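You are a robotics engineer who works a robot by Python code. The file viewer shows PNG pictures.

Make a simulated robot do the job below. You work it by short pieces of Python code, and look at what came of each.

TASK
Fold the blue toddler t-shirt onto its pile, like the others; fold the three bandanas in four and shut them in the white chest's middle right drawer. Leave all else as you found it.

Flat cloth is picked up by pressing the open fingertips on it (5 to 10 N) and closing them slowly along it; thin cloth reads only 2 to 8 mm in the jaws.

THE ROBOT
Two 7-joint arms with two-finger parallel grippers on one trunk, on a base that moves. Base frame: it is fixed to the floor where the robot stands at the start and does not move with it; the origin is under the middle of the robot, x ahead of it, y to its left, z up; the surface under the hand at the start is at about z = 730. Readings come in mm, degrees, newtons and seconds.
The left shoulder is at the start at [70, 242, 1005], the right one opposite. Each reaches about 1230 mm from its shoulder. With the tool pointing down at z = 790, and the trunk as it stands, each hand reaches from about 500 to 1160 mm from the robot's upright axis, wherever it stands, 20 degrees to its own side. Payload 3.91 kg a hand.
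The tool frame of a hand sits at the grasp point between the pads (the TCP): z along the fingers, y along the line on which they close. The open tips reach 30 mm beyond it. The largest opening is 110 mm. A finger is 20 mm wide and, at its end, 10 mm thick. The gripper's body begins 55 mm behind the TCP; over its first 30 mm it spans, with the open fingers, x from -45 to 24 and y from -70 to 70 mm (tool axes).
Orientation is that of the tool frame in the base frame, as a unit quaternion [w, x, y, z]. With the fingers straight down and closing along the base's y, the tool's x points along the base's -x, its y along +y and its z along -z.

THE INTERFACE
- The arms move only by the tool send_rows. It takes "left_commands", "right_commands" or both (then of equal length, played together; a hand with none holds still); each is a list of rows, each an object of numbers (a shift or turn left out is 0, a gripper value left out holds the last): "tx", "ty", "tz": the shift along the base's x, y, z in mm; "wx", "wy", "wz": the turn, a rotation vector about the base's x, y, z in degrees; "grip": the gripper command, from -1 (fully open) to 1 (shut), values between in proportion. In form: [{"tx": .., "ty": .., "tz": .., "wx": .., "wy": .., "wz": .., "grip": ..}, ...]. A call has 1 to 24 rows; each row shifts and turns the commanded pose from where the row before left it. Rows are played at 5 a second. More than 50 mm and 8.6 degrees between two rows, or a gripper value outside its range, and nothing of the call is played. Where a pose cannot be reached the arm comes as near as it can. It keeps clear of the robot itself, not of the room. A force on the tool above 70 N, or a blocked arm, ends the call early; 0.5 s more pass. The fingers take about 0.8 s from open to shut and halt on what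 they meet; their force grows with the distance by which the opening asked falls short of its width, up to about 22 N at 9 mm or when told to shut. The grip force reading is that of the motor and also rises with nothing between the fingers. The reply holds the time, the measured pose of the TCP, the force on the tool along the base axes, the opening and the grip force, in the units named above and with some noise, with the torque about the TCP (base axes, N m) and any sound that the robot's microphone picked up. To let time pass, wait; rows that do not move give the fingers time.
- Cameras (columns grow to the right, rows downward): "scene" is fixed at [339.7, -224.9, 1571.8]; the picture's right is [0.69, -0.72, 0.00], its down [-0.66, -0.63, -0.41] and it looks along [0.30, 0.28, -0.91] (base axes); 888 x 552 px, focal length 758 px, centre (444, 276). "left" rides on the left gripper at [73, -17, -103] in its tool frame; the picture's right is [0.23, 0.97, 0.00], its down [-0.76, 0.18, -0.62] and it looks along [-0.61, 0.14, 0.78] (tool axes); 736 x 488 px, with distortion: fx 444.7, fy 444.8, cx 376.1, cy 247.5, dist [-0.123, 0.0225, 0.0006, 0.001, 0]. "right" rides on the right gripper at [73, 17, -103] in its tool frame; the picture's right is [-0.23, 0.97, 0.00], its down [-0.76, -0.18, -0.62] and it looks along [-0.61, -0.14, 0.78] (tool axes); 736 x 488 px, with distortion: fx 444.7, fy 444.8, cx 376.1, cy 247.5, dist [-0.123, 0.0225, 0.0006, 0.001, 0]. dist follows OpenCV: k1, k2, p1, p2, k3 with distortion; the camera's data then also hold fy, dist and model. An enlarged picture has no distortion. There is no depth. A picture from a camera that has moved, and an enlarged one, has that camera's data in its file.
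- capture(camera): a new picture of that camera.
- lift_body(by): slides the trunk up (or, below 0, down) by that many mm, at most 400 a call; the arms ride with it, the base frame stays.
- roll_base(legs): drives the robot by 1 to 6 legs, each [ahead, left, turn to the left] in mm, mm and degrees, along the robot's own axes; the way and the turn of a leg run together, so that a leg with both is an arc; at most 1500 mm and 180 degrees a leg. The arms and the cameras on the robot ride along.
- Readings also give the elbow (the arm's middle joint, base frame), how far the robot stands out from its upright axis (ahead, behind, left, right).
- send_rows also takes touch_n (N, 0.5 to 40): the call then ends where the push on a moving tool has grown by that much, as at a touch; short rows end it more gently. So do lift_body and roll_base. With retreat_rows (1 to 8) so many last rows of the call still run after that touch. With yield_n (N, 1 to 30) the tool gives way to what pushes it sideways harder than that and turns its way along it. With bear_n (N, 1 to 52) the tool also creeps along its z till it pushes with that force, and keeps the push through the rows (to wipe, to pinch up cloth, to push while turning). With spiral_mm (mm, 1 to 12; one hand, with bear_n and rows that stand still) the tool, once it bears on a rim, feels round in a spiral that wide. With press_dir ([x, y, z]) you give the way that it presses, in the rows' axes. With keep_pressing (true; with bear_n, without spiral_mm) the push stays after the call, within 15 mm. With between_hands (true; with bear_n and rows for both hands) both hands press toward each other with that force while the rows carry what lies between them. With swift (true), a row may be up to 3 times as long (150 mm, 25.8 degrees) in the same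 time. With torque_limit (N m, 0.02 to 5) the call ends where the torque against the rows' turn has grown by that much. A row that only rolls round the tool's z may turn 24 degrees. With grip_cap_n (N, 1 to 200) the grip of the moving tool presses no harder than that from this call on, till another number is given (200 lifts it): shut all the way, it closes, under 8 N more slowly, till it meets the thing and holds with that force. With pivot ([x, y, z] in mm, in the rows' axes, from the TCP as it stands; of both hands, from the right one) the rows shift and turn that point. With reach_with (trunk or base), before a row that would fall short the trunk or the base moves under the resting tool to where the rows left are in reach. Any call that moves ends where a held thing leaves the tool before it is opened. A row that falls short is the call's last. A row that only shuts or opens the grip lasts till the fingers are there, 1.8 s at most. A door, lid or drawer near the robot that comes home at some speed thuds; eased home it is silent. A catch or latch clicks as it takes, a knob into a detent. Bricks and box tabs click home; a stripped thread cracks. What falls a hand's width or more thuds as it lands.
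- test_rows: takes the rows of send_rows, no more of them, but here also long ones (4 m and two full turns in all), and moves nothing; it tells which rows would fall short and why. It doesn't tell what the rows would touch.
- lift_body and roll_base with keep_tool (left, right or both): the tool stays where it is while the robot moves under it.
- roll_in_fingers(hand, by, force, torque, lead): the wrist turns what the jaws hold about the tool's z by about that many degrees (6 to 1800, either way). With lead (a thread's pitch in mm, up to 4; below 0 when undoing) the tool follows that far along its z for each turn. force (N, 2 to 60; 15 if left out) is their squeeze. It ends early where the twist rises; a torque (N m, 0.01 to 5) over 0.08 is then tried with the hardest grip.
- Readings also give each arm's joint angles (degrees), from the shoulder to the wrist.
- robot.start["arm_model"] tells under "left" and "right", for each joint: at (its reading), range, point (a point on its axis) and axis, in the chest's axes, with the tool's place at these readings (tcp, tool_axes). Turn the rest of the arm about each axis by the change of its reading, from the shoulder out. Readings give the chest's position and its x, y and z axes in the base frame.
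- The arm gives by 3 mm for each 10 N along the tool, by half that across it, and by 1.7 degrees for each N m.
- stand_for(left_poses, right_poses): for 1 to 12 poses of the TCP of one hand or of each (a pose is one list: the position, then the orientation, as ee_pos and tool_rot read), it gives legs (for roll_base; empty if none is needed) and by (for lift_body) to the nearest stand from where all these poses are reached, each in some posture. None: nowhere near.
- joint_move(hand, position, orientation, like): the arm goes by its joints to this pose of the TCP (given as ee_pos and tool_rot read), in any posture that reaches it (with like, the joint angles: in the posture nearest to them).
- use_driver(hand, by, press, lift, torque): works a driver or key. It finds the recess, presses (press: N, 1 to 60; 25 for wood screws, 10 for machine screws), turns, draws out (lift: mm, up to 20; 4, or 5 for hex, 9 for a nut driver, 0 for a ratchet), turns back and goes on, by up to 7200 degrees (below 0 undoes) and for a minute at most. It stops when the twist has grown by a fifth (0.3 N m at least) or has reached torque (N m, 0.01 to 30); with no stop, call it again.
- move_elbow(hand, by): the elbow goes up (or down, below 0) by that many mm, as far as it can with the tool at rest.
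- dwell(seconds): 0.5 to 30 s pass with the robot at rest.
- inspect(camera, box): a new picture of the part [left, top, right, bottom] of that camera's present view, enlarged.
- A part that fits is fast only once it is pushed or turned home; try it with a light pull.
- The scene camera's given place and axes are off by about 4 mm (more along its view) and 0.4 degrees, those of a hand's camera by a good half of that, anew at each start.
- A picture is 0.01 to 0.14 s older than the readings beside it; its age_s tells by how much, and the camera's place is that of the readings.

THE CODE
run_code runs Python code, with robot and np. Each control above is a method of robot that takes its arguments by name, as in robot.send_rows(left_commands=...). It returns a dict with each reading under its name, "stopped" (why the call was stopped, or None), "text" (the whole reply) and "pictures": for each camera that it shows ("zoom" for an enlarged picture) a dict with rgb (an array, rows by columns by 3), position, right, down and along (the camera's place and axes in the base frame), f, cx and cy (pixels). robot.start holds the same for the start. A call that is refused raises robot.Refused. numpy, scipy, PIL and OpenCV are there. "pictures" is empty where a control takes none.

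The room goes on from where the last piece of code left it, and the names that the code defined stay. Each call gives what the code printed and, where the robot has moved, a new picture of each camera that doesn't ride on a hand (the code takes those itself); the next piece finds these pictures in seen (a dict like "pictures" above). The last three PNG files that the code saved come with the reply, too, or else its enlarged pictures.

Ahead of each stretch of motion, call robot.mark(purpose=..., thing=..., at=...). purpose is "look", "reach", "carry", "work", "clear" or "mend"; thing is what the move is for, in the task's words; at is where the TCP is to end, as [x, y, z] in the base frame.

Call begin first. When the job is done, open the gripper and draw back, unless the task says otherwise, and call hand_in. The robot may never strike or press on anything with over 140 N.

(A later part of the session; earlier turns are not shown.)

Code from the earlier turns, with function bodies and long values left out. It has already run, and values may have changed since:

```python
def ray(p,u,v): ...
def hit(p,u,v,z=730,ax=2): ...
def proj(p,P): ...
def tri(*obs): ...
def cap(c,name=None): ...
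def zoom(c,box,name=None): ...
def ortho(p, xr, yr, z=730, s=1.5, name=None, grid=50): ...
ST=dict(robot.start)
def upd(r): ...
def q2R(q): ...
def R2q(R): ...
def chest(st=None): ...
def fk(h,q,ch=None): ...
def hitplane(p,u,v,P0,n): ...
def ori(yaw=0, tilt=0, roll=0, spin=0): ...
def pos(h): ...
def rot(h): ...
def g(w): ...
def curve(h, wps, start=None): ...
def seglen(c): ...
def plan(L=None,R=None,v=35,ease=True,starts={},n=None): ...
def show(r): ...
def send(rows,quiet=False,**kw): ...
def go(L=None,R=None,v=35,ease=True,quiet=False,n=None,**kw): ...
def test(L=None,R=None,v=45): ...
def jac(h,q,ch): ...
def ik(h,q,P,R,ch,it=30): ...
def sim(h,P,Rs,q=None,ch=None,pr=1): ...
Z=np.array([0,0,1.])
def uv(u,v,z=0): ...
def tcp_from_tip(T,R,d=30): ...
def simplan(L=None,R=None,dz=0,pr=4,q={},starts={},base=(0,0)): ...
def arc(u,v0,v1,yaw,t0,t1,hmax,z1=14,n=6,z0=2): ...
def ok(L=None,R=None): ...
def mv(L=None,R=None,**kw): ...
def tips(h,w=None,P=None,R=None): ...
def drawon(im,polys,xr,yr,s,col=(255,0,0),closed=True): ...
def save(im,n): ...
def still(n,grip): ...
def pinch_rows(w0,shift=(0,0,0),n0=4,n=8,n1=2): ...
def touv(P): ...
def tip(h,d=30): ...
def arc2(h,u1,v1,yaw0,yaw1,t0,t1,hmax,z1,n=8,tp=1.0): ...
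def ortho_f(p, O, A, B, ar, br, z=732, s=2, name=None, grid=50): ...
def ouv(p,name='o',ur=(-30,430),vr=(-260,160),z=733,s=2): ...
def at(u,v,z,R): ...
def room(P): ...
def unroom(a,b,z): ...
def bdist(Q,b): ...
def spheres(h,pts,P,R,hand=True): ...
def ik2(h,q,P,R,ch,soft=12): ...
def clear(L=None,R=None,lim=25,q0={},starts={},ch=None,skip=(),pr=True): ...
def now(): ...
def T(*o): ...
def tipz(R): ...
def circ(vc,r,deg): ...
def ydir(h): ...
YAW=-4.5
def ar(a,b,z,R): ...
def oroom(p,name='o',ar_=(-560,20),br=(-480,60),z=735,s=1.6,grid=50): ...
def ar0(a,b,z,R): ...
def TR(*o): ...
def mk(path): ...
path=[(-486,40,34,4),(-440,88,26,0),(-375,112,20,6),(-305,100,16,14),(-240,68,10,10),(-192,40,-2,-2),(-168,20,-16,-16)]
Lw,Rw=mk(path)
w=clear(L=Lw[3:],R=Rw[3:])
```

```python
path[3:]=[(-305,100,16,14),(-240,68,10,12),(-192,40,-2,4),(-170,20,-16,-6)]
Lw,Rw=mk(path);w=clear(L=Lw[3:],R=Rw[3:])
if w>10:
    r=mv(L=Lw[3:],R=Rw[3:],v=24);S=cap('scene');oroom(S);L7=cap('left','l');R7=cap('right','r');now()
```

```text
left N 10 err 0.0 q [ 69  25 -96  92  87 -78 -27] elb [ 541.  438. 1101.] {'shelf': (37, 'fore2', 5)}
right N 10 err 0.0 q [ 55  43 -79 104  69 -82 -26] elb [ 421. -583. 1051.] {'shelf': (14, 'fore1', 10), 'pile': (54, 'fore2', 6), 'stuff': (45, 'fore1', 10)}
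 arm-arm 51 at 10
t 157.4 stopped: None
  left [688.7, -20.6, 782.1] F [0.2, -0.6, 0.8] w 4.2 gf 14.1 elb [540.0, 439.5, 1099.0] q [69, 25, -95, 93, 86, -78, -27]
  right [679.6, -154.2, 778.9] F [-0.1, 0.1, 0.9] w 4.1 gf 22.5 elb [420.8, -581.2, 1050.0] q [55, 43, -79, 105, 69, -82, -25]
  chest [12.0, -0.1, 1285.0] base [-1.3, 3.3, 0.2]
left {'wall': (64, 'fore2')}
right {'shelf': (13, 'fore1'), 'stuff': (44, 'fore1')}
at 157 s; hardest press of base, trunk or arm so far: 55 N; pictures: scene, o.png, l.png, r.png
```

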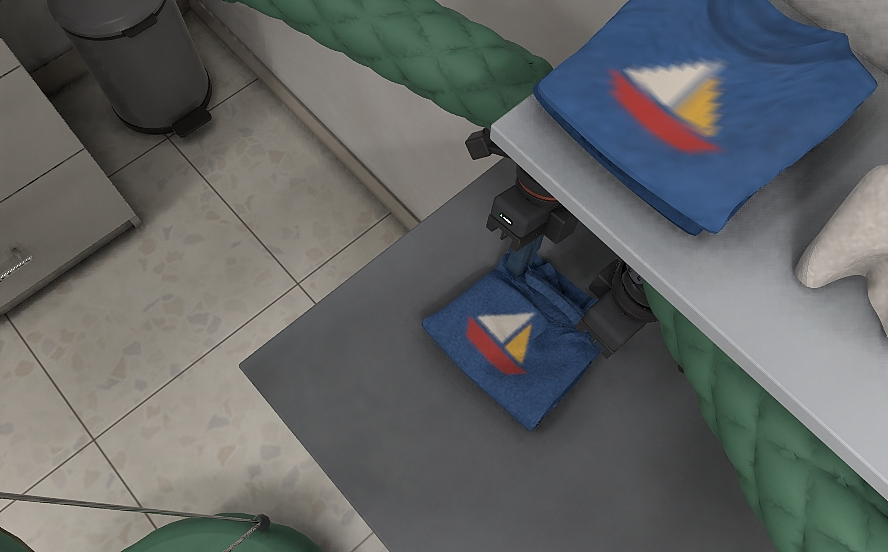

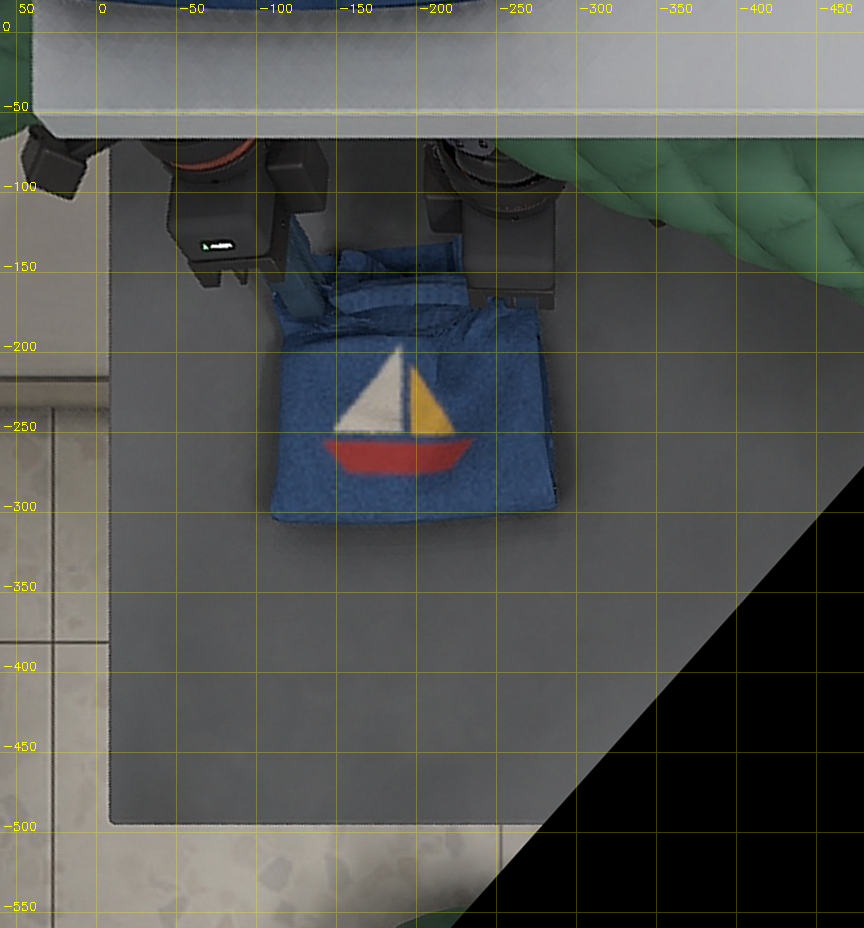

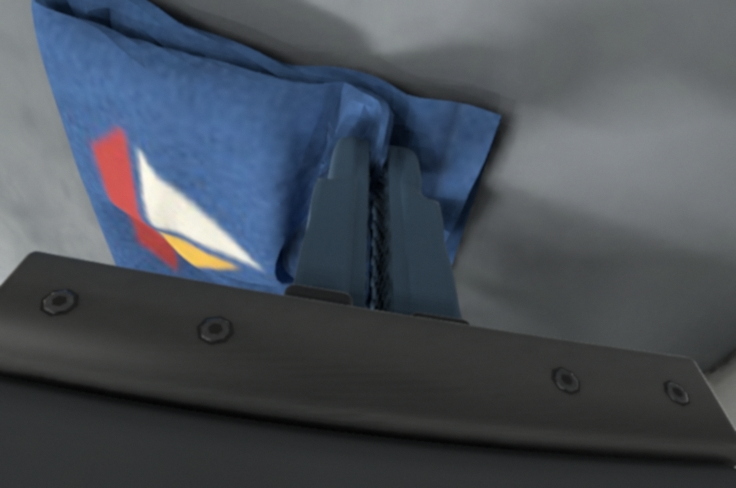

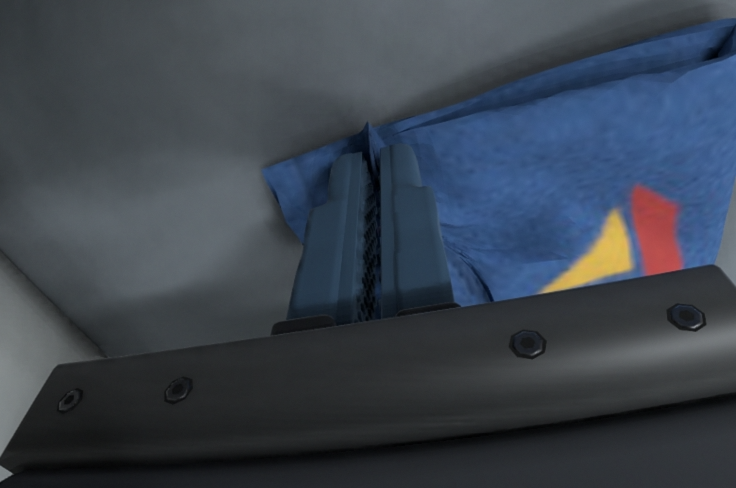

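```python
Lw=[ar(-160,-131,30,ori(YAW-90,6,-18)),ar(-148,-130,17,ori(YAW-90,6,-24))]
Rw=[ar(-154,-265,30,ori(YAW+90,4,6)),ar(-142,-266,17,ori(YAW+90,2,8))]
w=clear(L=Lw,R=Rw)
if w>5:
    robot.mark(purpose='work',thing='blue toddler t-shirt',at=list(map(float,Lw[-1][0])))
    r=mv(L=Lw,R=Rw,n=5);S=cap('scene');oroom(S,ar_=(-360,-60),br=(-350,-50),z=748,s=2.8);L7=cap('left','l');R7=cap('right','r');now()
```

```text
left N 3 err 0.0 q [ 68  22 -94  84  95 -84 -33] elb [ 549.  416. 1091.] {'wall': (11, 'fore2', 3)}
right N 3 err 0.1 q [ 56  41 -79 100  71 -85 -28] elb [ 436. -570. 1052.] {'shelf': (2, 'fore1', 2), 'stuff': (33, 'fore1', 2), 'wall': (58, 'body', 3)}
 arm-arm 50 at 0
at 157 s; hardest press of base, trunk or arm so far: 55 N; pictures: none, as the robot has not moved
```

```python
robot.mark(purpose='work',thing='blue toddler t-shirt',at=list(map(float,Lw[-1][0])))
show(upd(robot.move_elbow(hand='right',by=-60)))
Lw=[ar(-160,-131,30,ori(YAW-90,6,-17)),ar(-148,-130,17,ori(YAW-90,6,-21))]
Rw=[ar(-154,-265,30,ori(YAW+90,4,8)),ar(-142,-266,17,ori(YAW+90,2,14))]
w=clear(L=Lw,R=Rw)
if w>5:
    r=mv(L=Lw,R=Rw,n=5);S=cap('scene');oroom(S,ar_=(-360,-60),br=(-350,-50),z=748,s=2.8);L7=cap('left','l');R7=cap('right','r');now()
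```

```text
t 158.5 stopped: None
  left [688.7, -20.7, 782.4] F [-0.4, 0.0, 0.4] w 4.2 gf 14.6 elb [541.1, 439.6, 1099.0] q [69, 25, -96, 93, 87, -78, -27]
  right [679.8, -154.5, 779.0] F [-0.9, 0.7, 0.6] w 4.1 gf 21.7 elb [388.0, -570.2, 990.3] q [45, 41, -66, 105, 63, -90, -29]
  chest [12.7, -1.3, 1282.8] base [-1.3, 3.3, 0.2]
left N 3 err 0.0 q [ 69  23 -95  86  92 -81 -32] elb [ 549.  422. 1095.] {'wall': (22, 'fore2', 3)}
right N 3 err 0.0 q [ 47  38 -66  97  70 -96 -32] elb [ 416. -545.  991.] {'shelf': (49, 'fore2', 1), 'wall': (41, 'fore2', 3)}
 arm-arm 50 at 0
t 159.8 stopped: None
  left [711.9, -18.9, 780.2] F [0.5, -1.6, 1.0] w 4.2 gf 13.7 elb [545.8, 427.0, 1093.1] q [69, 23, -94, 86, 92, -81, -31]
  right [705.4, -157.1, 783.2] F [0.4, 0.2, 0.7] w 3.9 gf 22.4 elb [413.1, -544.0, 991.3] q [47, 38, -65, 98, 70, -96, -32]
  chest [14.3, -0.9, 1282.6] base [-1.3, 3.3, 0.2]
left {'wall': (22, 'fore2')}
right {'shelf': (52, 'fore1'), 'wall': (41, 'fore2')}
at 160 s; hardest press of base, trunk or arm so far: 55 N; pictures: scene, o.png, l.png, r.png
```

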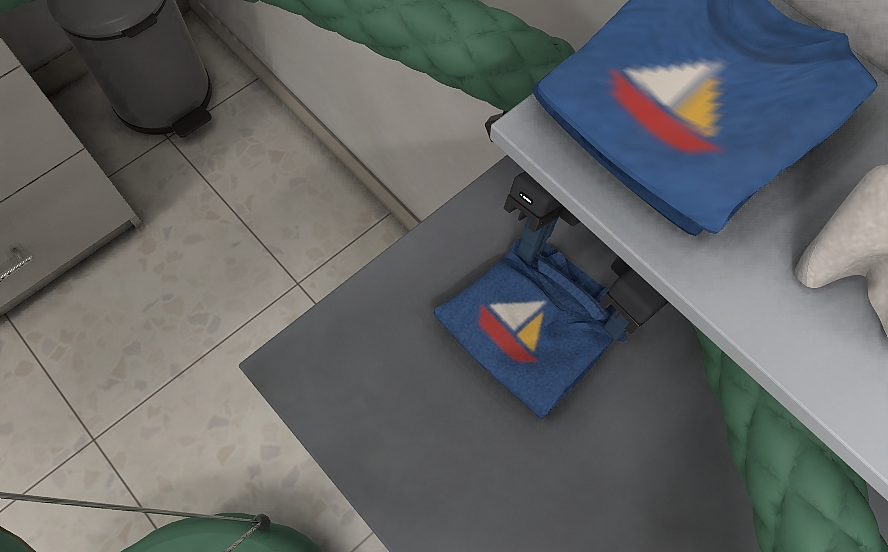

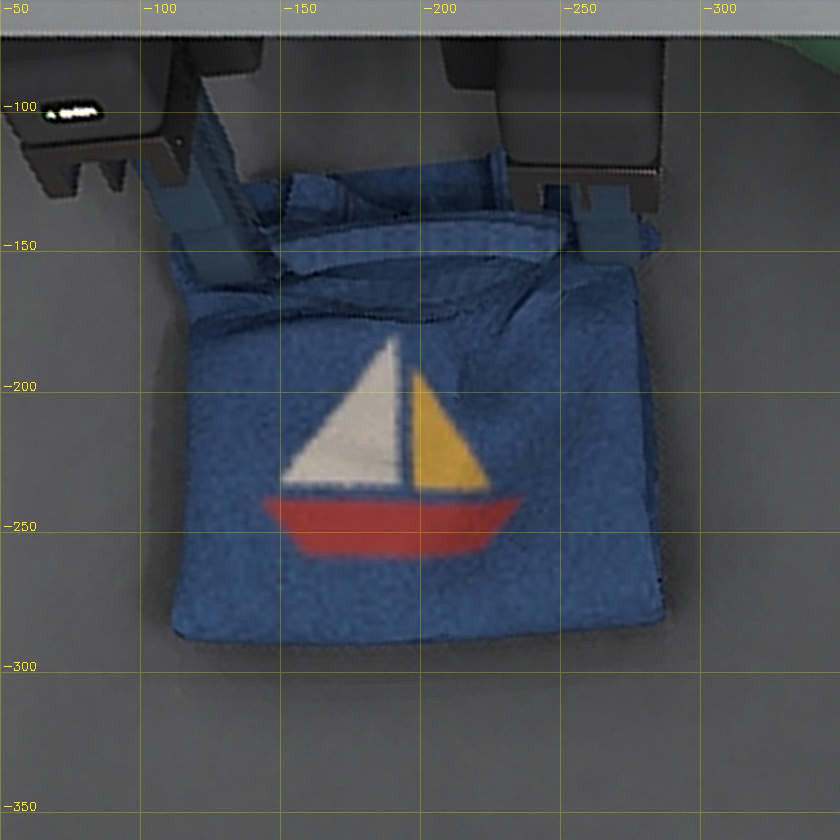

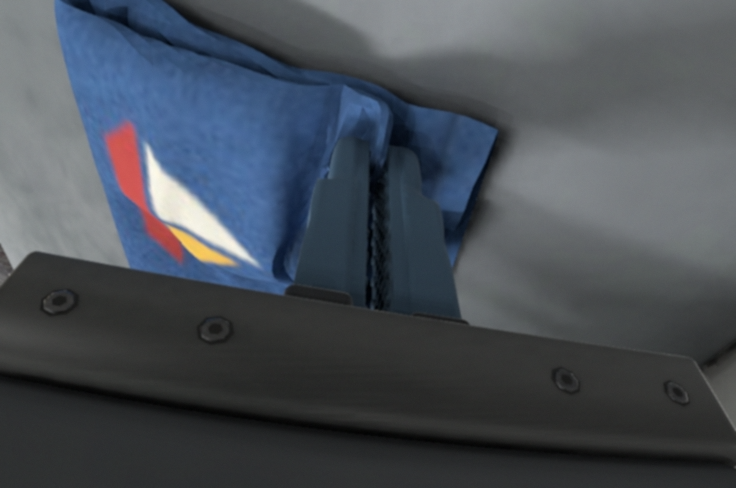

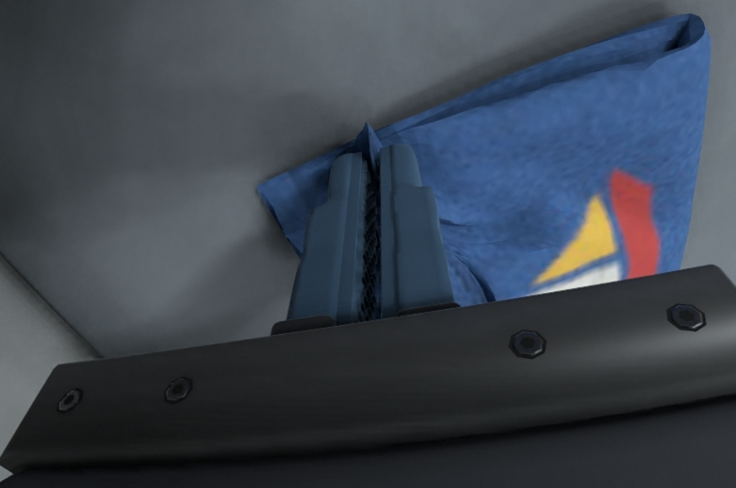

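```python
Lw=[ar(-146,-130,15,ori(YAW-90,6,-21))+(g(16),)]
L2_=[ar(-128,-130,13,ori(YAW-90,6,-12))+(g(22),),ar(-104,-130,14,ori(YAW-90,6,0))+(g(22),),ar(-110,-112,50,ori(YAW-90,12,8))+(g(22),)]
w=clear(L=Lw+L2_)
if w>5:
    robot.mark(purpose='clear',thing='blue toddler t-shirt',at=list(map(float,L2_[-1][0])))
    r=go(L=Lw,n=3,quiet=True);r=mv(L=L2_,v=18);S=cap('scene');oroom(S,ar_=(-360,-60),br=(-350,-50),z=748,s=2.8);L7=cap('left','l');zoom('scene',[480,215,650,350],'z1')
```

```text
left N 7 err 0.1 q [ 71  31 -96 101  67 -64 -22] elb [ 527.  494. 1118.] {'wall': (21, 'fore2', 1)}
 arm-arm 53 at 0
t 163.9 stopped: None
  left [739.7, 1.1, 812.4] F [-0.2, 0.3, -0.6] w 21.8 gf 0.0 elb [521.4, 491.6, 1123.0] q [71, 31, -96, 100, 67, -63, -22]
  right [705.5, -156.9, 783.2] F [-0.2, -0.5, 1.3] w 3.9 gf 21.8 elb [413.1, -544.0, 991.3] q [47, 38, -65, 98, 70, -96, -32]
  chest [12.4, 0.7, 1282.9] base [-1.3, 3.3, 0.2]
at 164 s; hardest press of base, trunk or arm so far: 55 N; pictures: scene, o.png, l.png, z1.png
```

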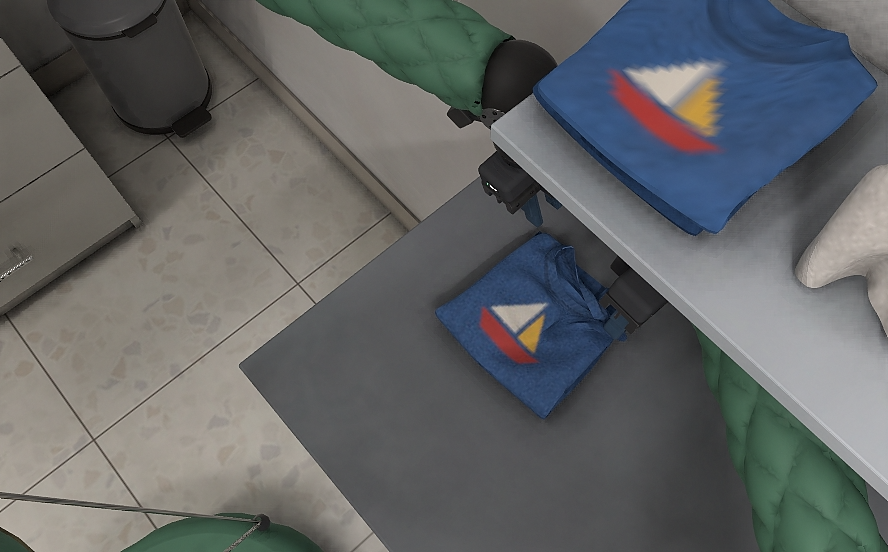

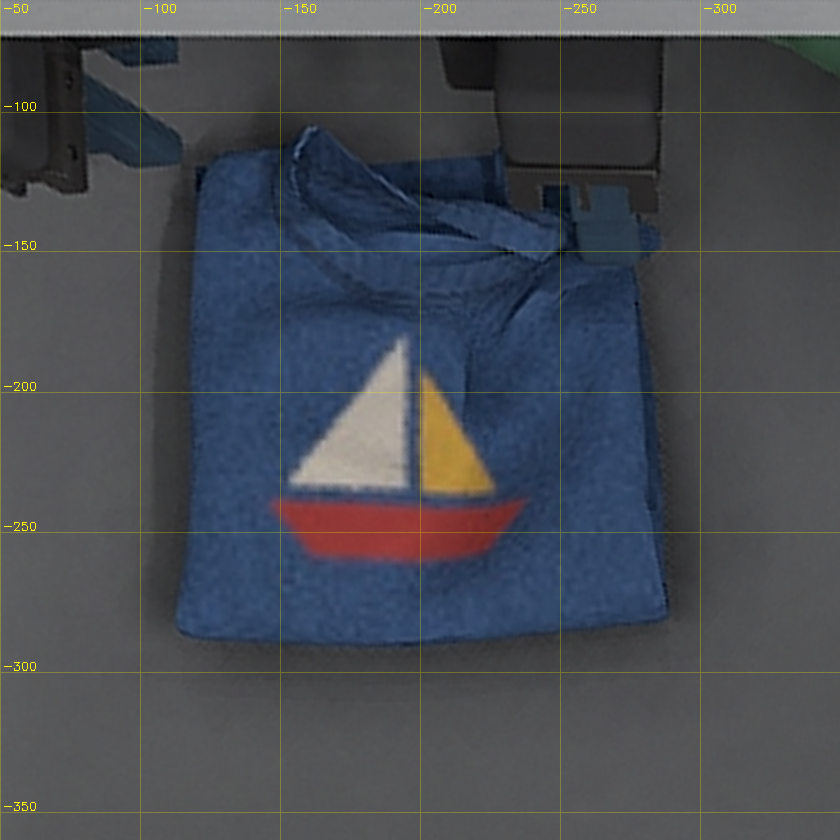

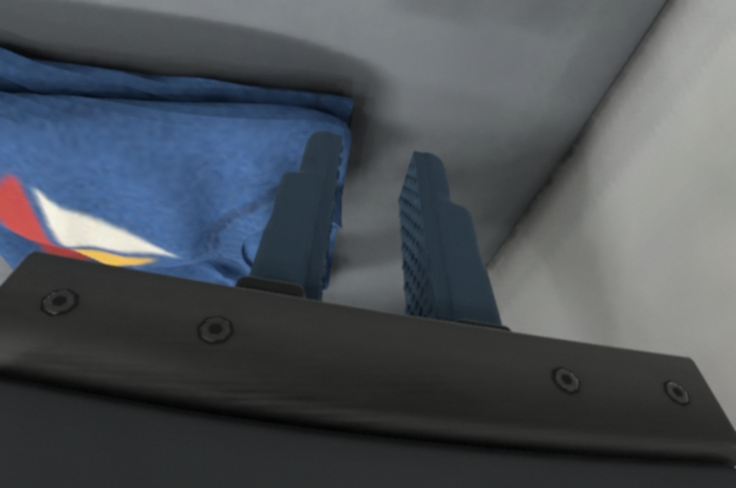

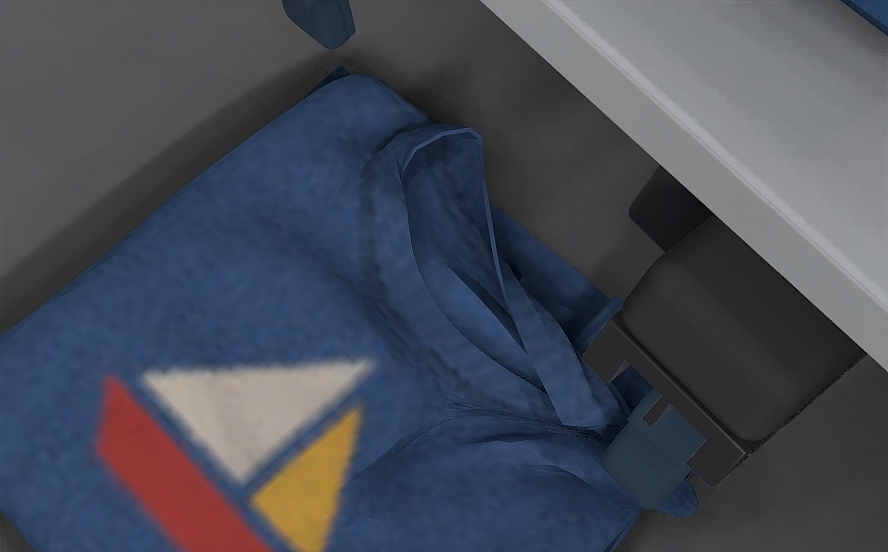

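```python
RL=ori(YAW,22)
Lw=[ar(-200,-120,60,ori(YAW-55,20,5))+(g(60),),ar(-250,-192,42,RL)+(g(96),),ar(-250,-198,17,RL)+(g(96),)]
w=clear(L=Lw)
if w>5:
    robot.mark(purpose='work',thing='blue toddler t-shirt',at=list(map(float,Lw[-1][0])))
    r=mv(L=Lw,v=34,quiet=True)
    r=send(dict(left_commands=still(4,g(96))),bear_n=3,press_dir=[0,0,-1]);print(room(tip('left')))
    Rw=[ar(-141,-266,15,ori(YAW+90,2,14))+(g(16),)]
    R2_=[ar(-122,-264,13,ori(YAW+90,3,8))+(g(22),),ar(-98,-264,14,ori(YAW+90,4,-2))+(g(22),),ar(-108,-290,48,ori(YAW+90,14,-8))+(g(22),)]
    w=clear(R=Rw+R2_)
    if w>5:
        robot.mark(purpose='clear',thing='blue toddler t-shirt',at=list(map(float,R2_[-1][0])))
        r=go(R=Rw,n=3,quiet=True);r=mv(R=R2_,v=18);S=cap('scene');oroom(S,ar_=(-360,-60),br=(-350,-50),z=748,s=2.8);R7=cap('right','r');L7=cap('left','l')
```

```text
left N 17 err 0.0 q [ 49  23 -86 114  29 -91  83] elb [462. 425. 952.] {'shelf': (58, 'fore2', 10), 'wall': (54, 'body', 0)}
 arm-arm 59 at 17
t 169.3 stopped: None
  left [584.8, -78.9, 775.0] F [0.0, -0.2, 0.9] w 95.7 gf 0.0 elb [454.7, 426.2, 950.5] q [49, 23, -85, 114, 28, -91, 82]
  right [705.5, -157.0, 783.2] F [0.1, -0.1, 0.7] w 3.9 gf 21.9 elb [412.3, -543.4, 991.6] q [48, 38, -65, 98, 70, -96, -32]
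  chest [11.0, -1.1, 1282.8] base [-1.3, 3.3, 0.2]
[[-249.4 -197.9  747.1]]
right N 6 err 0.1 q [ 43  46 -61 107  60 -75 -34] elb [ 359. -609. 1006.] {'shelf': (36, 'fore2', 6), 'wall': (34, 'body', 3)}
 arm-arm 58 at 1
t 173.2 stopped: None
  left [584.9, -78.7, 775.1] F [-0.1, -0.2, 1.4] w 95.7 gf 0.0 elb [454.0, 426.5, 950.4] q [49, 23, -85, 114, 28, -91, 82]
  right [724.0, -189.4, 808.9] F [-0.4, 0.4, 0.0] w 22.3 gf 0.1 elb [356.6, -606.2, 1006.2] q [43, 46, -61, 107, 59, -75, -35]
  chest [10.4, -2.4, 1283.8] base [-1.3, 3.3, 0.2]
at 173 s; hardest press of base, trunk or arm so far: 55 N; pictures: scene, o.png, r.png, l.png
```

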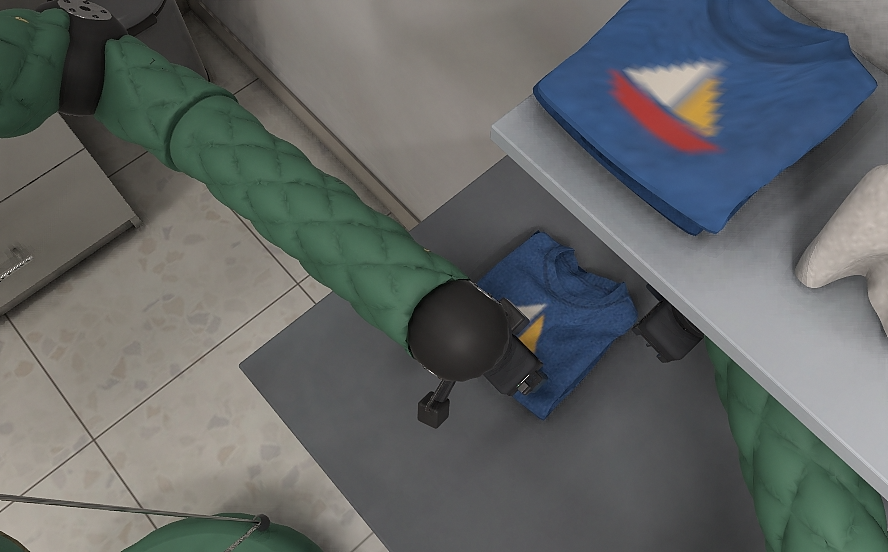

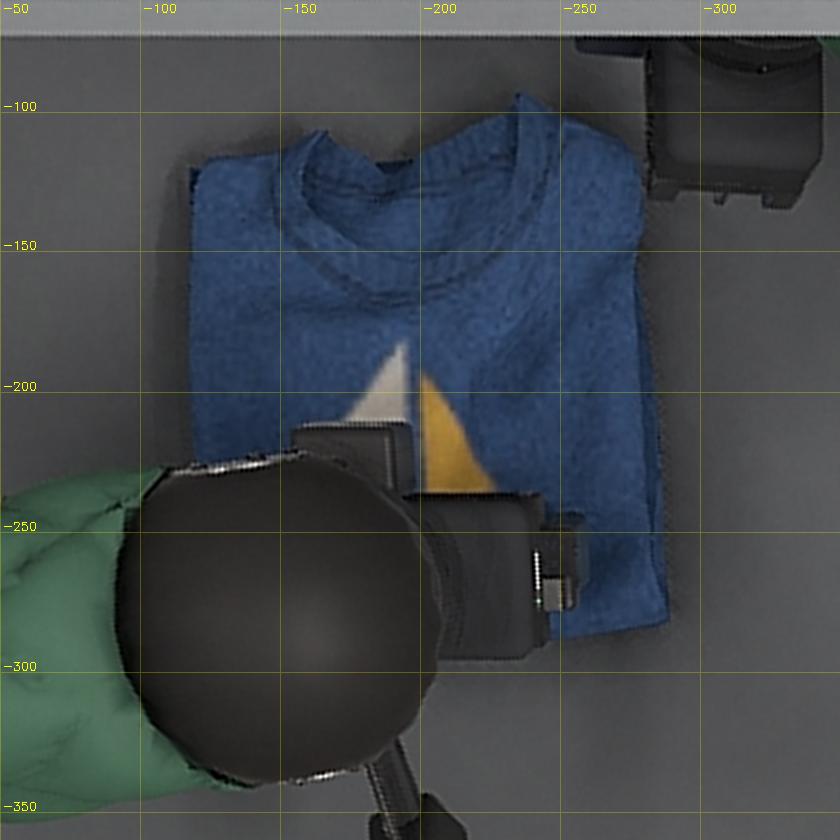

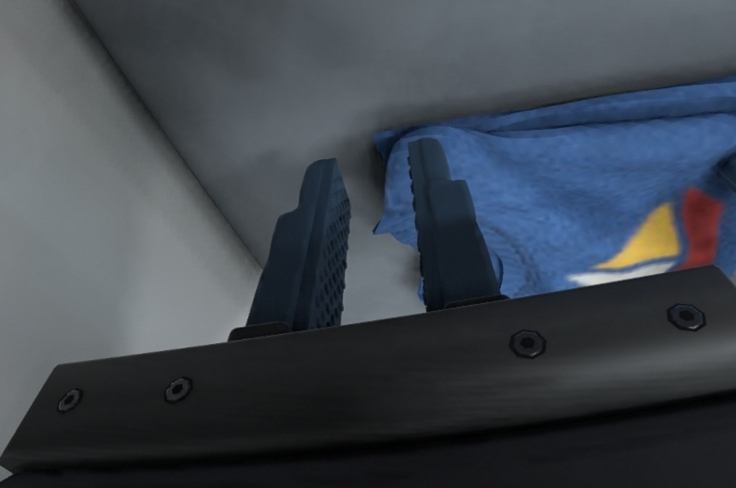

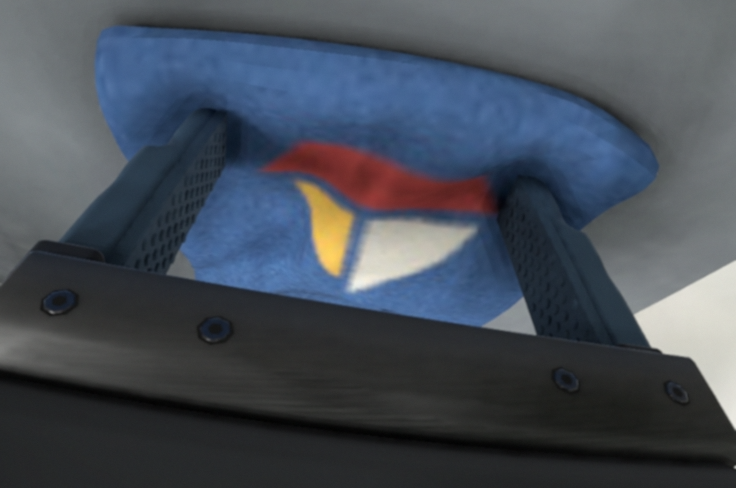

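```python
Lw=[ar(-256,-198,10,RL),ar(-370,-198,10,RL),ar(-481,-198,10,ori(YAW-1,22))]
Rw=[ar(-150,-320,60,ori(YAW+90,16,-12))+(g(30),),ar(-300,-370,55,ori(YAW+90,14,-20))+(g(50),),ar(-430,-375,45,ori(YAW+90,12,-28))+(g(64),)]
w=clear(L=Lw,R=Rw)
if w>5:
    robot.mark(purpose='carry',thing='blue toddler t-shirt',at=list(map(float,Lw[-1][0])))
    r=go(L=Lw[:1],n=2,quiet=True)
    r=mv(L=Lw[1:],R=Rw[1:],v=24);S=cap('scene');oroom(S,ar_=(-560,-260),br=(-350,-50),z=748,s=2.8);R7=cap('right','r');L7=cap('left','l')
```

```text
left N 12 err 0.1 q [  40   24  -98  132   15 -104   96] elb [397. 429. 894.] {}
right N 12 err 10.9 q [-17  59 -31 144  14 -68 -26] elb [  22. -698.  994.] {'shelf': (27, 'fore2', 2), 'stuff': (55, 'fore2', 2), 'wall': (54, 'body', 0)}
 arm-arm 72 at 2
TEST: right hand would fall short: row 9 (row 9: joint 4 at its end (1 is at the shoulder); short by 12.0 mm and 1.0 degrees; the last pose is in reach with the trunk moved by 50.0 mm; with reach_with the robot looks for a place from which the rows are in reach)
Traceback (most recent call last):
  File "code82", line 8, in <module>
    r=mv(L=Lw[1:],R=Rw[1:],v=24);S=cap('scene');oroom(S,ar_=(-560,-260),br=(-350,-50),z=748,s=2.8);R7=cap('right','r');L7=cap('left','l')
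  File "code11", line 16, in mv
    if not ok(L,R): raise RuntimeError('not in reach')
                    ^^^^^^^^^^^^^^^^^^^^^^^^^^^^^^^^^^
RuntimeError: not in reach
at 174 s; hardest press of base, trunk or arm so far: 55 N; pictures: scene
```

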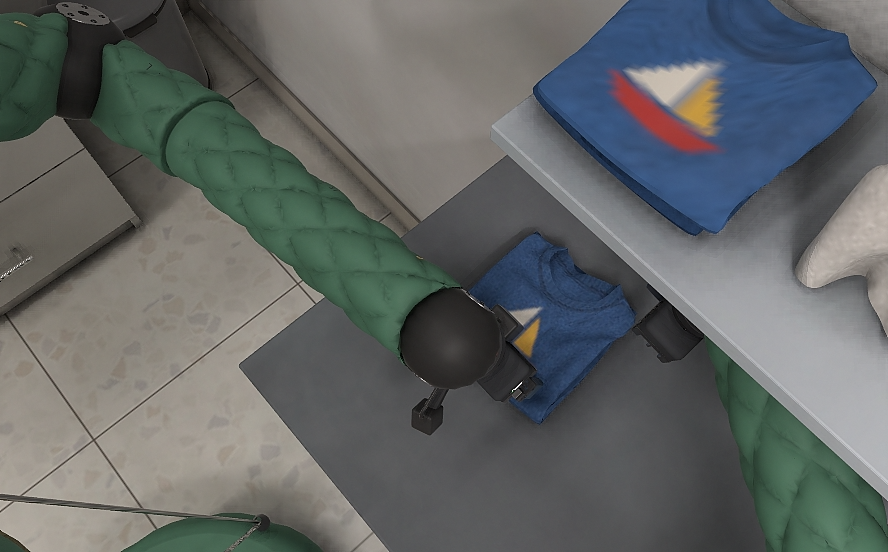

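```python
Rw=[ar(-250,-365,55,ori(YAW+90,14,-12))+(g(50),),ar(-400,-375,40,ori(YAW+90,10,-12))+(g(64),)]
w=clear(L=Lw[1:],R=Rw)
if w>5:
    r=mv(L=Lw[1:],R=Rw,v=24);S=cap('scene');oroom(S,ar_=(-560,-260),br=(-350,-50),z=748,s=2.8);R7=cap('right','r');L7=cap('left','l')
```

```text
left N 10 err 0.1 q [  40   24  -98  132   15 -104   96] elb [396. 429. 893.] {}
right N 10 err 0.0 q [ 23  68 -64 140  37 -70 -15] elb [ 180. -731. 1076.] {'shelf': (31, 'fore2', 3), 'stuff': (59, 'fore2', 3), 'wall': (54, 'body', 0)}
 arm-arm 85 at 0
t 177.4 stopped: None
  left [352.2, -59.9, 773.1] F [1.1, 0.2, 0.6] w 95.7 gf 0.0 elb [385.5, 431.5, 884.3] q [39, 24, -96, 132, 14, -104, 95]
  right [426.9, -250.9, 803.7] F [-0.2, -0.9, 0.0] w 63.3 gf 0.1 elb [177.8, -729.7, 1073.9] q [22, 68, -64, 140, 38, -70, -15]
  chest [6.5, -2.6, 1284.2] base [-1.3, 3.3, 0.2]
at 177 s; hardest press of base, trunk or arm so far: 55 N; pictures: scene, o.png, r.png, l.png
```

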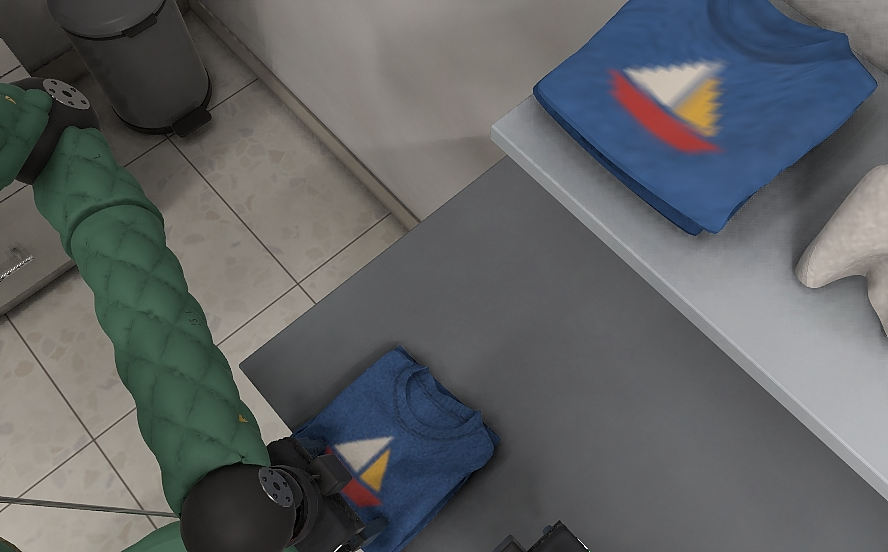

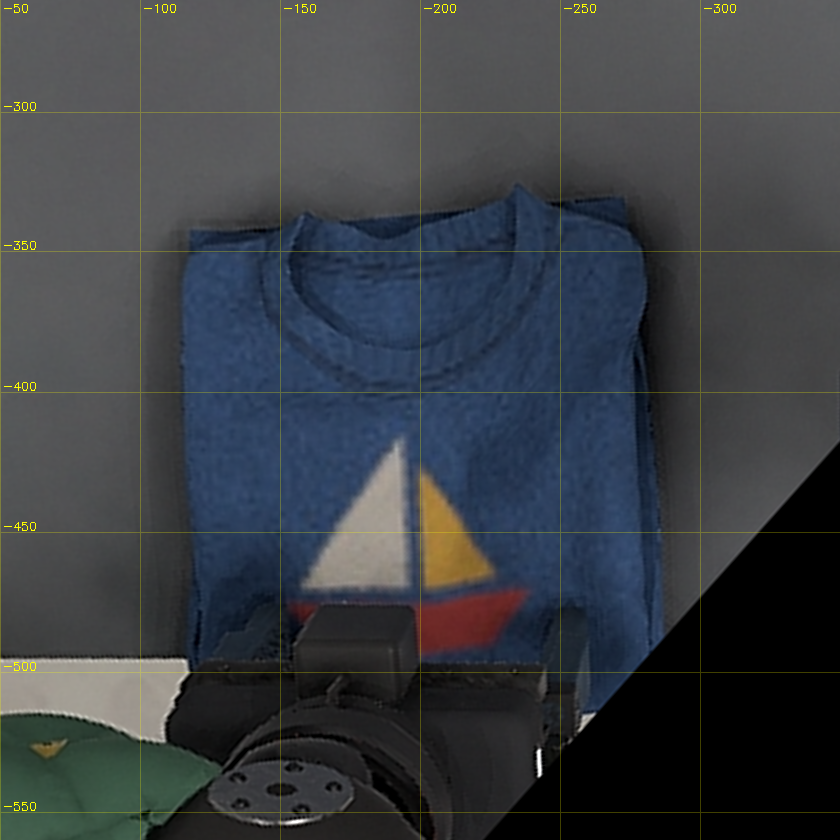

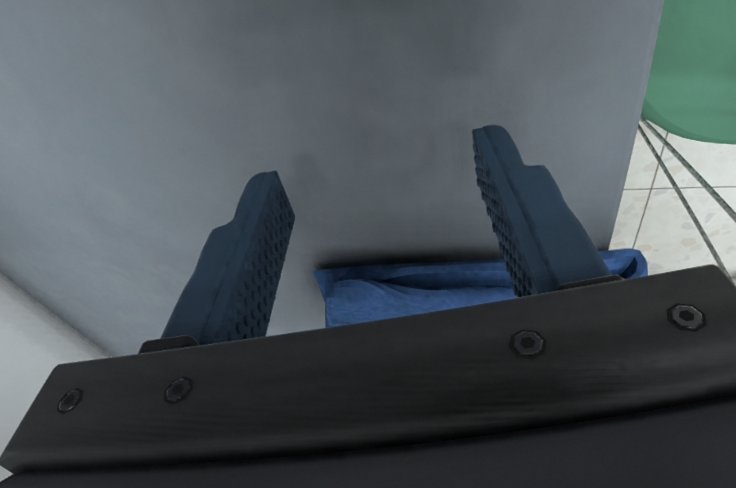

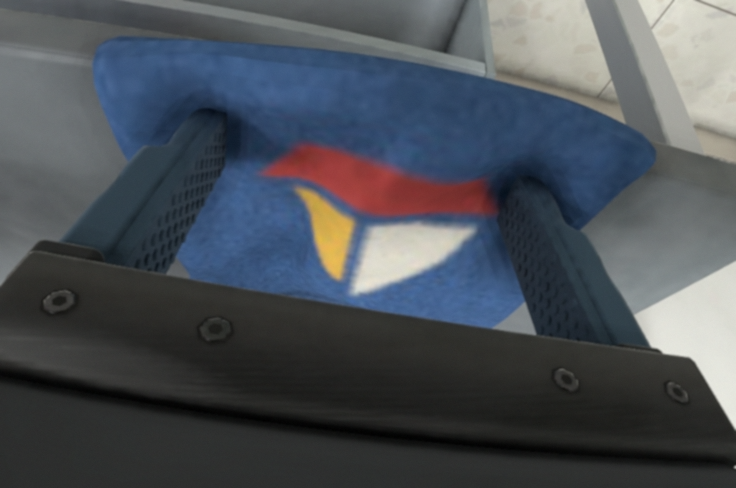

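```python
def two(a,b,z,lean,half=55,spl=12,dy=0,gr=None):
    out=[]
    for s,h in((1,'left'),(-1,'right')):
        R=ori(YAW+dy-90*s,spl,s*lean);T_=unroom(a-s*half*np.sin(np.radians(dy)),b+s*half,730+z)
        out.append((tcp_from_tip(T_,R),R,gr))
    return out
def twos(lst): 
    w=[two(*x[:4],**(x[4] if len(x)>4 else {})) for x in lst];return [x[0] for x in w],[x[1] for x in w]
Lg,Rg=twos([(-545,-200,32,52,dict(gr=g(58))),(-503,-200,2,52,dict(gr=g(58)))])
Lpre=[ar(-490,-198,10,ori(YAW-1,22)),ar(-500,-185,50,ori(YAW-25,20,12))+(g(80),)]
Rpre=[ar(-440,-370,42,ori(YAW+90,10,-20)),ar(-500,-350,42,ori(YAW+90,10,-36))]
c,C=chest()
for dz in(0,100,200):
    print('dz',dz);ch=(c+Z*dz,C)
    q0={h:ik(h,ST[h+'_joint angles'],pos(h),rot(h),ch,it=60)[0] for h in('left','right')}
    clear(L=Lpre+Lg,R=Rpre+Rg,ch=ch,q0=q0)
print(ok(Lpre+Lg,Rpre+Rg))
```

```text
dz 0
left N 21 err 0.1 q [  58   22 -136  135  -21 -101   32] elb [489. 421. 996.] {}
right N 21 err 40.9 q [ -53  -10   -9  139    4  -35 -102] elb [-336. -144.  938.] {}
 arm-arm 48 at 16
dz 100
left N 21 err 0.1 q [  51   24 -134  123  -27  -93   33] elb [ 441.  438. 1046.] {}
right N 21 err 0.2 q [ -3  48 -75 127 -46 -66   4] elb [  58. -622.  998.] {}
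 arm-arm 48 at 16
dz 200
left N 21 err 0.1 q [  45   23 -134  111  -30  -86   37] elb [ 409.  426. 1107.] {}
right N 21 err 0.2 q [ -7  43 -71 114 -51 -58  10] elb [  31. -589. 1070.] {}
 arm-arm 48 at 16
TEST: right hand would fall short: row 2, 3, 4, 5, 6, 7, 8, 9, 10 (row 2: joint 4 at its end (1 is at the shoulder); short by 19.0 mm and 3.0 degrees; another posture of the arm reaches the last pose; with reach_with the robot looks for a place from which the rows are in reach)
False
at 177 s; hardest press of base, trunk or arm so far: 55 N; pictures: scene
```

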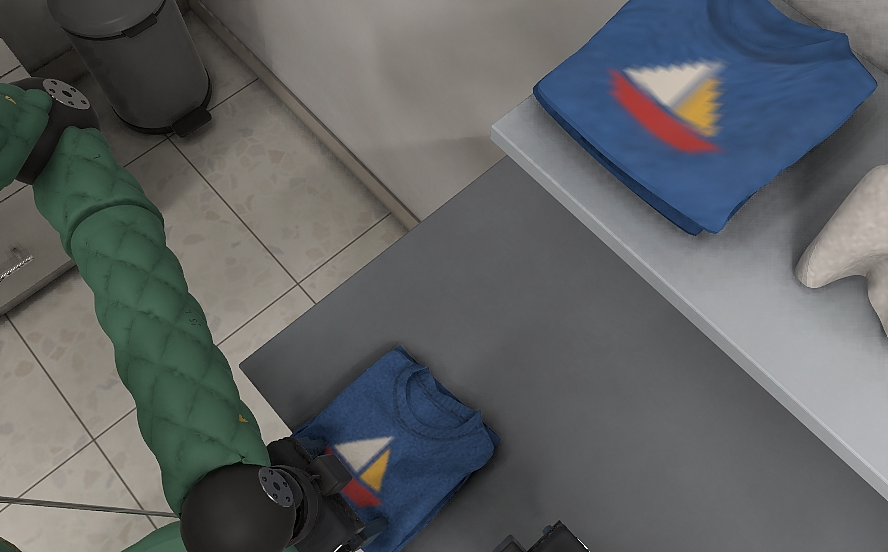

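```python
Lw=[ar(-489,-198,10,ori(YAW-1,22)),ar(-492,-194,32,ori(YAW-6,21,3)),ar(-495,-160,62,ori(YAW-45,16,20))+(g(70),)]
w=clear(L=Lw)
if w>5:
    robot.mark(purpose='reach',thing='blue toddler t-shirt',at=list(map(float,Lg[-1][0])))
    r=mv(L=Lw,v=30,quiet=True)
    show(upd(robot.lift_body(by=195,keep_tool='both')))
    Rpre=[ar(-480,-360,42,ori(YAW+90,10,-32))]
    Lpre=[ar(-520,-148,55,ori(YAW-72,14,38))+(g(60),)]
    clear(L=Lpre+Lg,R=Rpre+Rg);print(ok(Lpre+Lg,Rpre+Rg))
```

```text
left N 10 err 0.2 q [  66   18 -118  140   28 -102   75] elb [ 540.  383. 1061.] {}
 arm-arm 102 at 0
t 183.9 stopped: None
  left [342.7, -23.7, 822.8] F [0.4, -0.4, -0.2] w 70.1 gf 0.0 elb [434.6, 427.3, 1124.8] q [48, 24, -118, 121, 9, -90, 64]
  right [426.7, -250.0, 802.6] F [0.7, -0.4, -0.2] w 63.3 gf 0.1 elb [165.1, -688.2, 1184.9] q [16, 59, -70, 121, 25, -56, -17]
  chest [8.5, -2.2, 1478.2] base [-1.3, 3.3, 0.2]
left N 12 err 0.3 q [  45   23 -134  111  -30  -86   36] elb [ 410.  429. 1101.] {}
right N 12 err 0.0 q [ -7  44 -71 115 -51 -58  10] elb [  33. -592. 1066.] {}
 arm-arm 53 at 11
True
at 184 s; hardest press of base, trunk or arm so far: 55 N; pictures: scene
```

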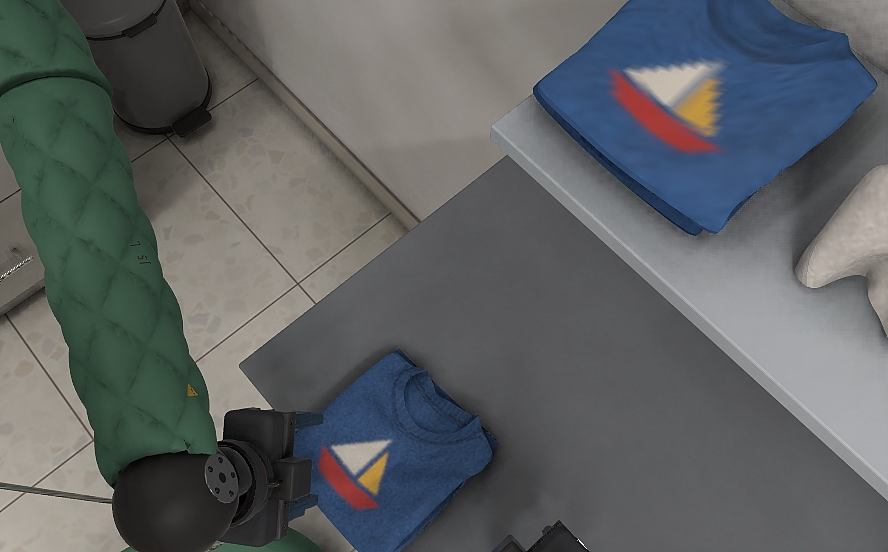

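```python
r=mv(L=Lpre+Lg[:1],R=Rpre+Rg[:1],v=32);S=cap('scene');oroom(S,ar_=(-560,-260),br=(-350,-50),z=744,s=2.8);R7=cap('right','r');L7=cap('left','l')
```

```text
t 186.6 stopped: None
  left [283.6, 3.8, 781.0] F [0.0, 1.0, 0.0] w 58.8 gf 0.1 elb [347.2, 474.4, 1071.7] q [37, 28, -126, 116, -37, -86, 27]
  right [274.3, -118.8, 779.8] F [0.2, -0.1, 0.1] w 58.1 gf 0.1 elb [11.4, -599.2, 1076.8] q [-10, 45, -72, 119, -53, -61, 9]
  chest [4.7, -0.7, 1479.2] base [-1.3, 3.3, 0.2]
at 187 s; hardest press of base, trunk or arm so far: 55 N; pictures: scene, o.png, r.png, l.png
```

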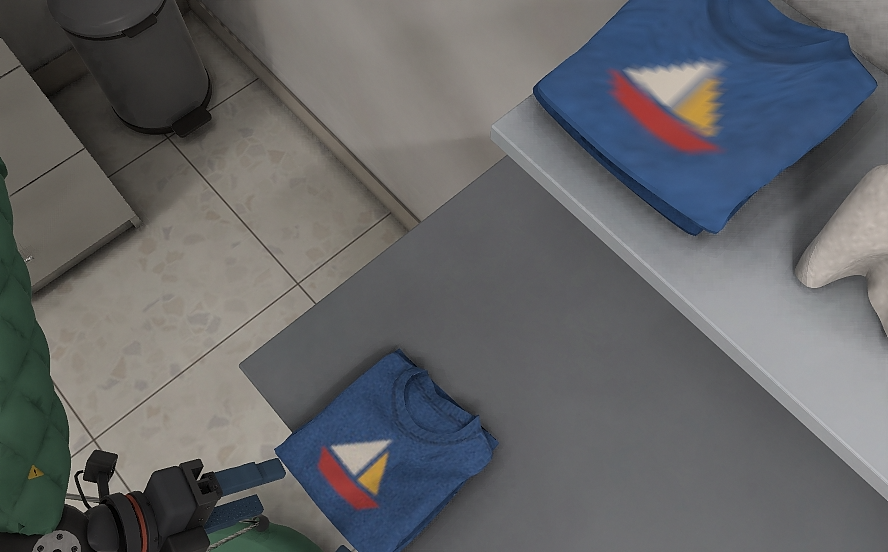

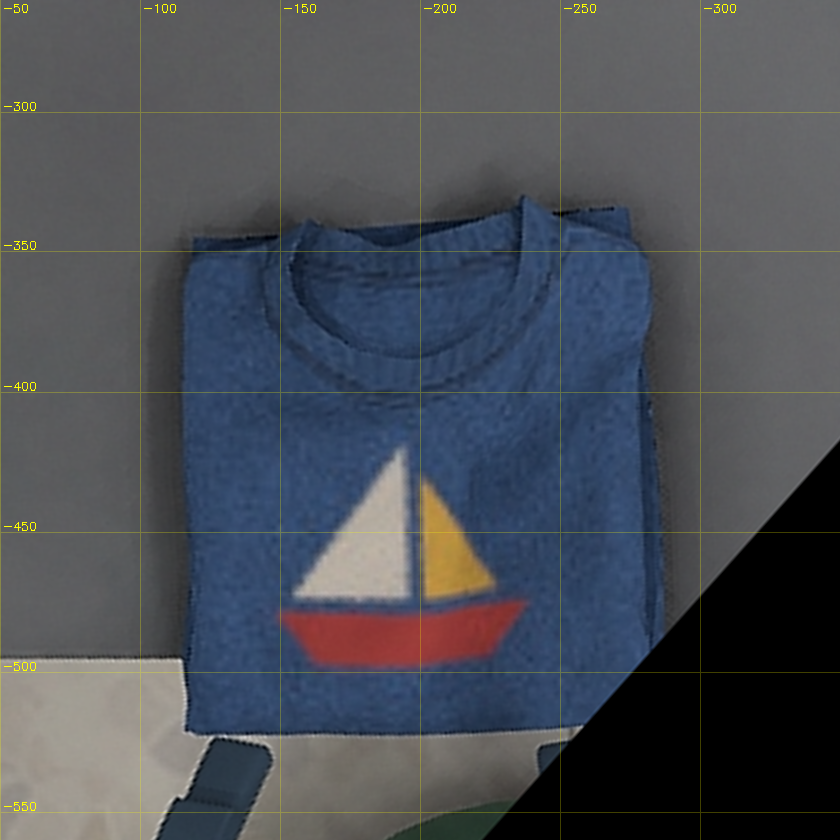

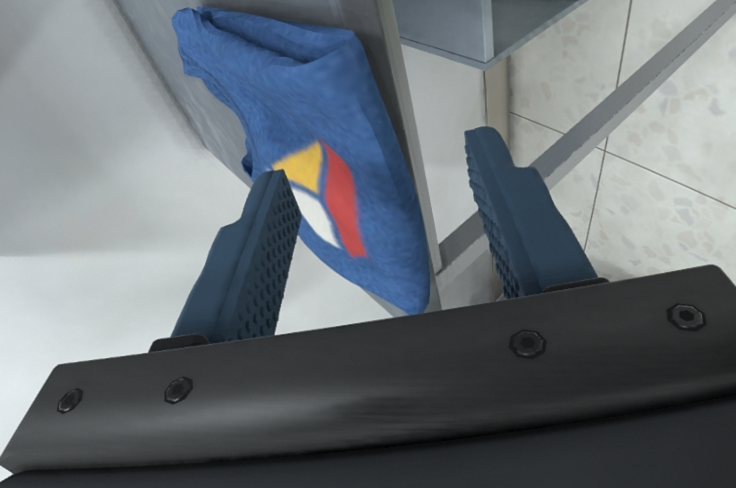

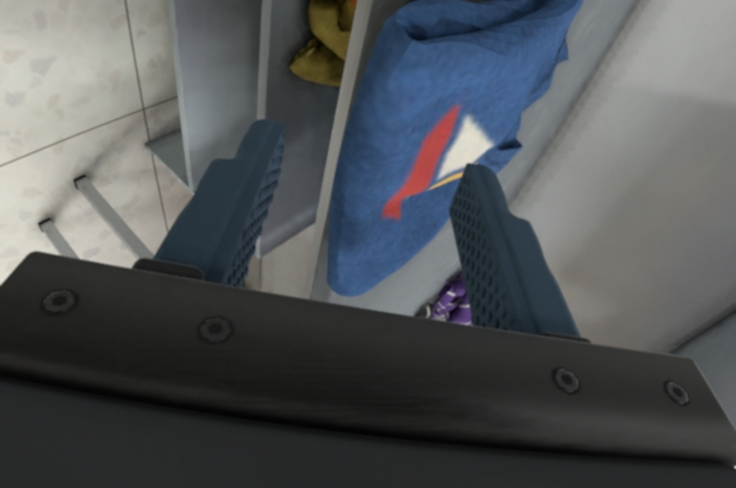

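```python
La,Ra=twos([(-524,-199,12,58,dict(gr=g(58))),(-502,-199,-2,60,dict(gr=g(58)))])
Lb,Rb=twos([(-501,-199,2,60,dict(gr=g(32))),(-500,-199,7,60,dict(gr=1))])
w=clear(L=La+Lb,R=Ra+Rb)
if w>5:
    r=mv(L=La,R=Ra,n=5,quiet=True);r=mv(L=Lb,R=Rb,n=7,ease=False,quiet=True);r=send(dict(left_commands=still(2,1),right_commands=still(2,1)));R7=cap('right','r');L7=cap('left','l')
```

```text
left N 4 err 0.1 q [  37   27 -126  109  -43  -85   30] elb [ 347.  462. 1072.] {}
right N 4 err 0.1 q [ -8  43 -71 112 -62 -59  15] elb [  20. -582. 1062.] {}
 arm-arm 53 at 1
t 190.2 stopped: None
  left [322.6, 2.7, 751.8] F [0.2, 0.8, 2.1] w 8.4 gf 16.9 elb [348.1, 462.6, 1066.9] q [37, 27, -126, 108, -43, -86, 30]
  right [316.0, -117.7, 752.7] F [0.0, -0.1, 2.6] w 7.6 gf 16.3 elb [24.0, -581.7, 1058.6] q [-8, 42, -71, 112, -63, -59, 15]
  chest [4.7, -0.4, 1479.0] base [-1.3, 3.3, 0.2]
at 190 s; hardest press of base, trunk or arm so far: 55 N; pictures: scene, r.png, l.png
```

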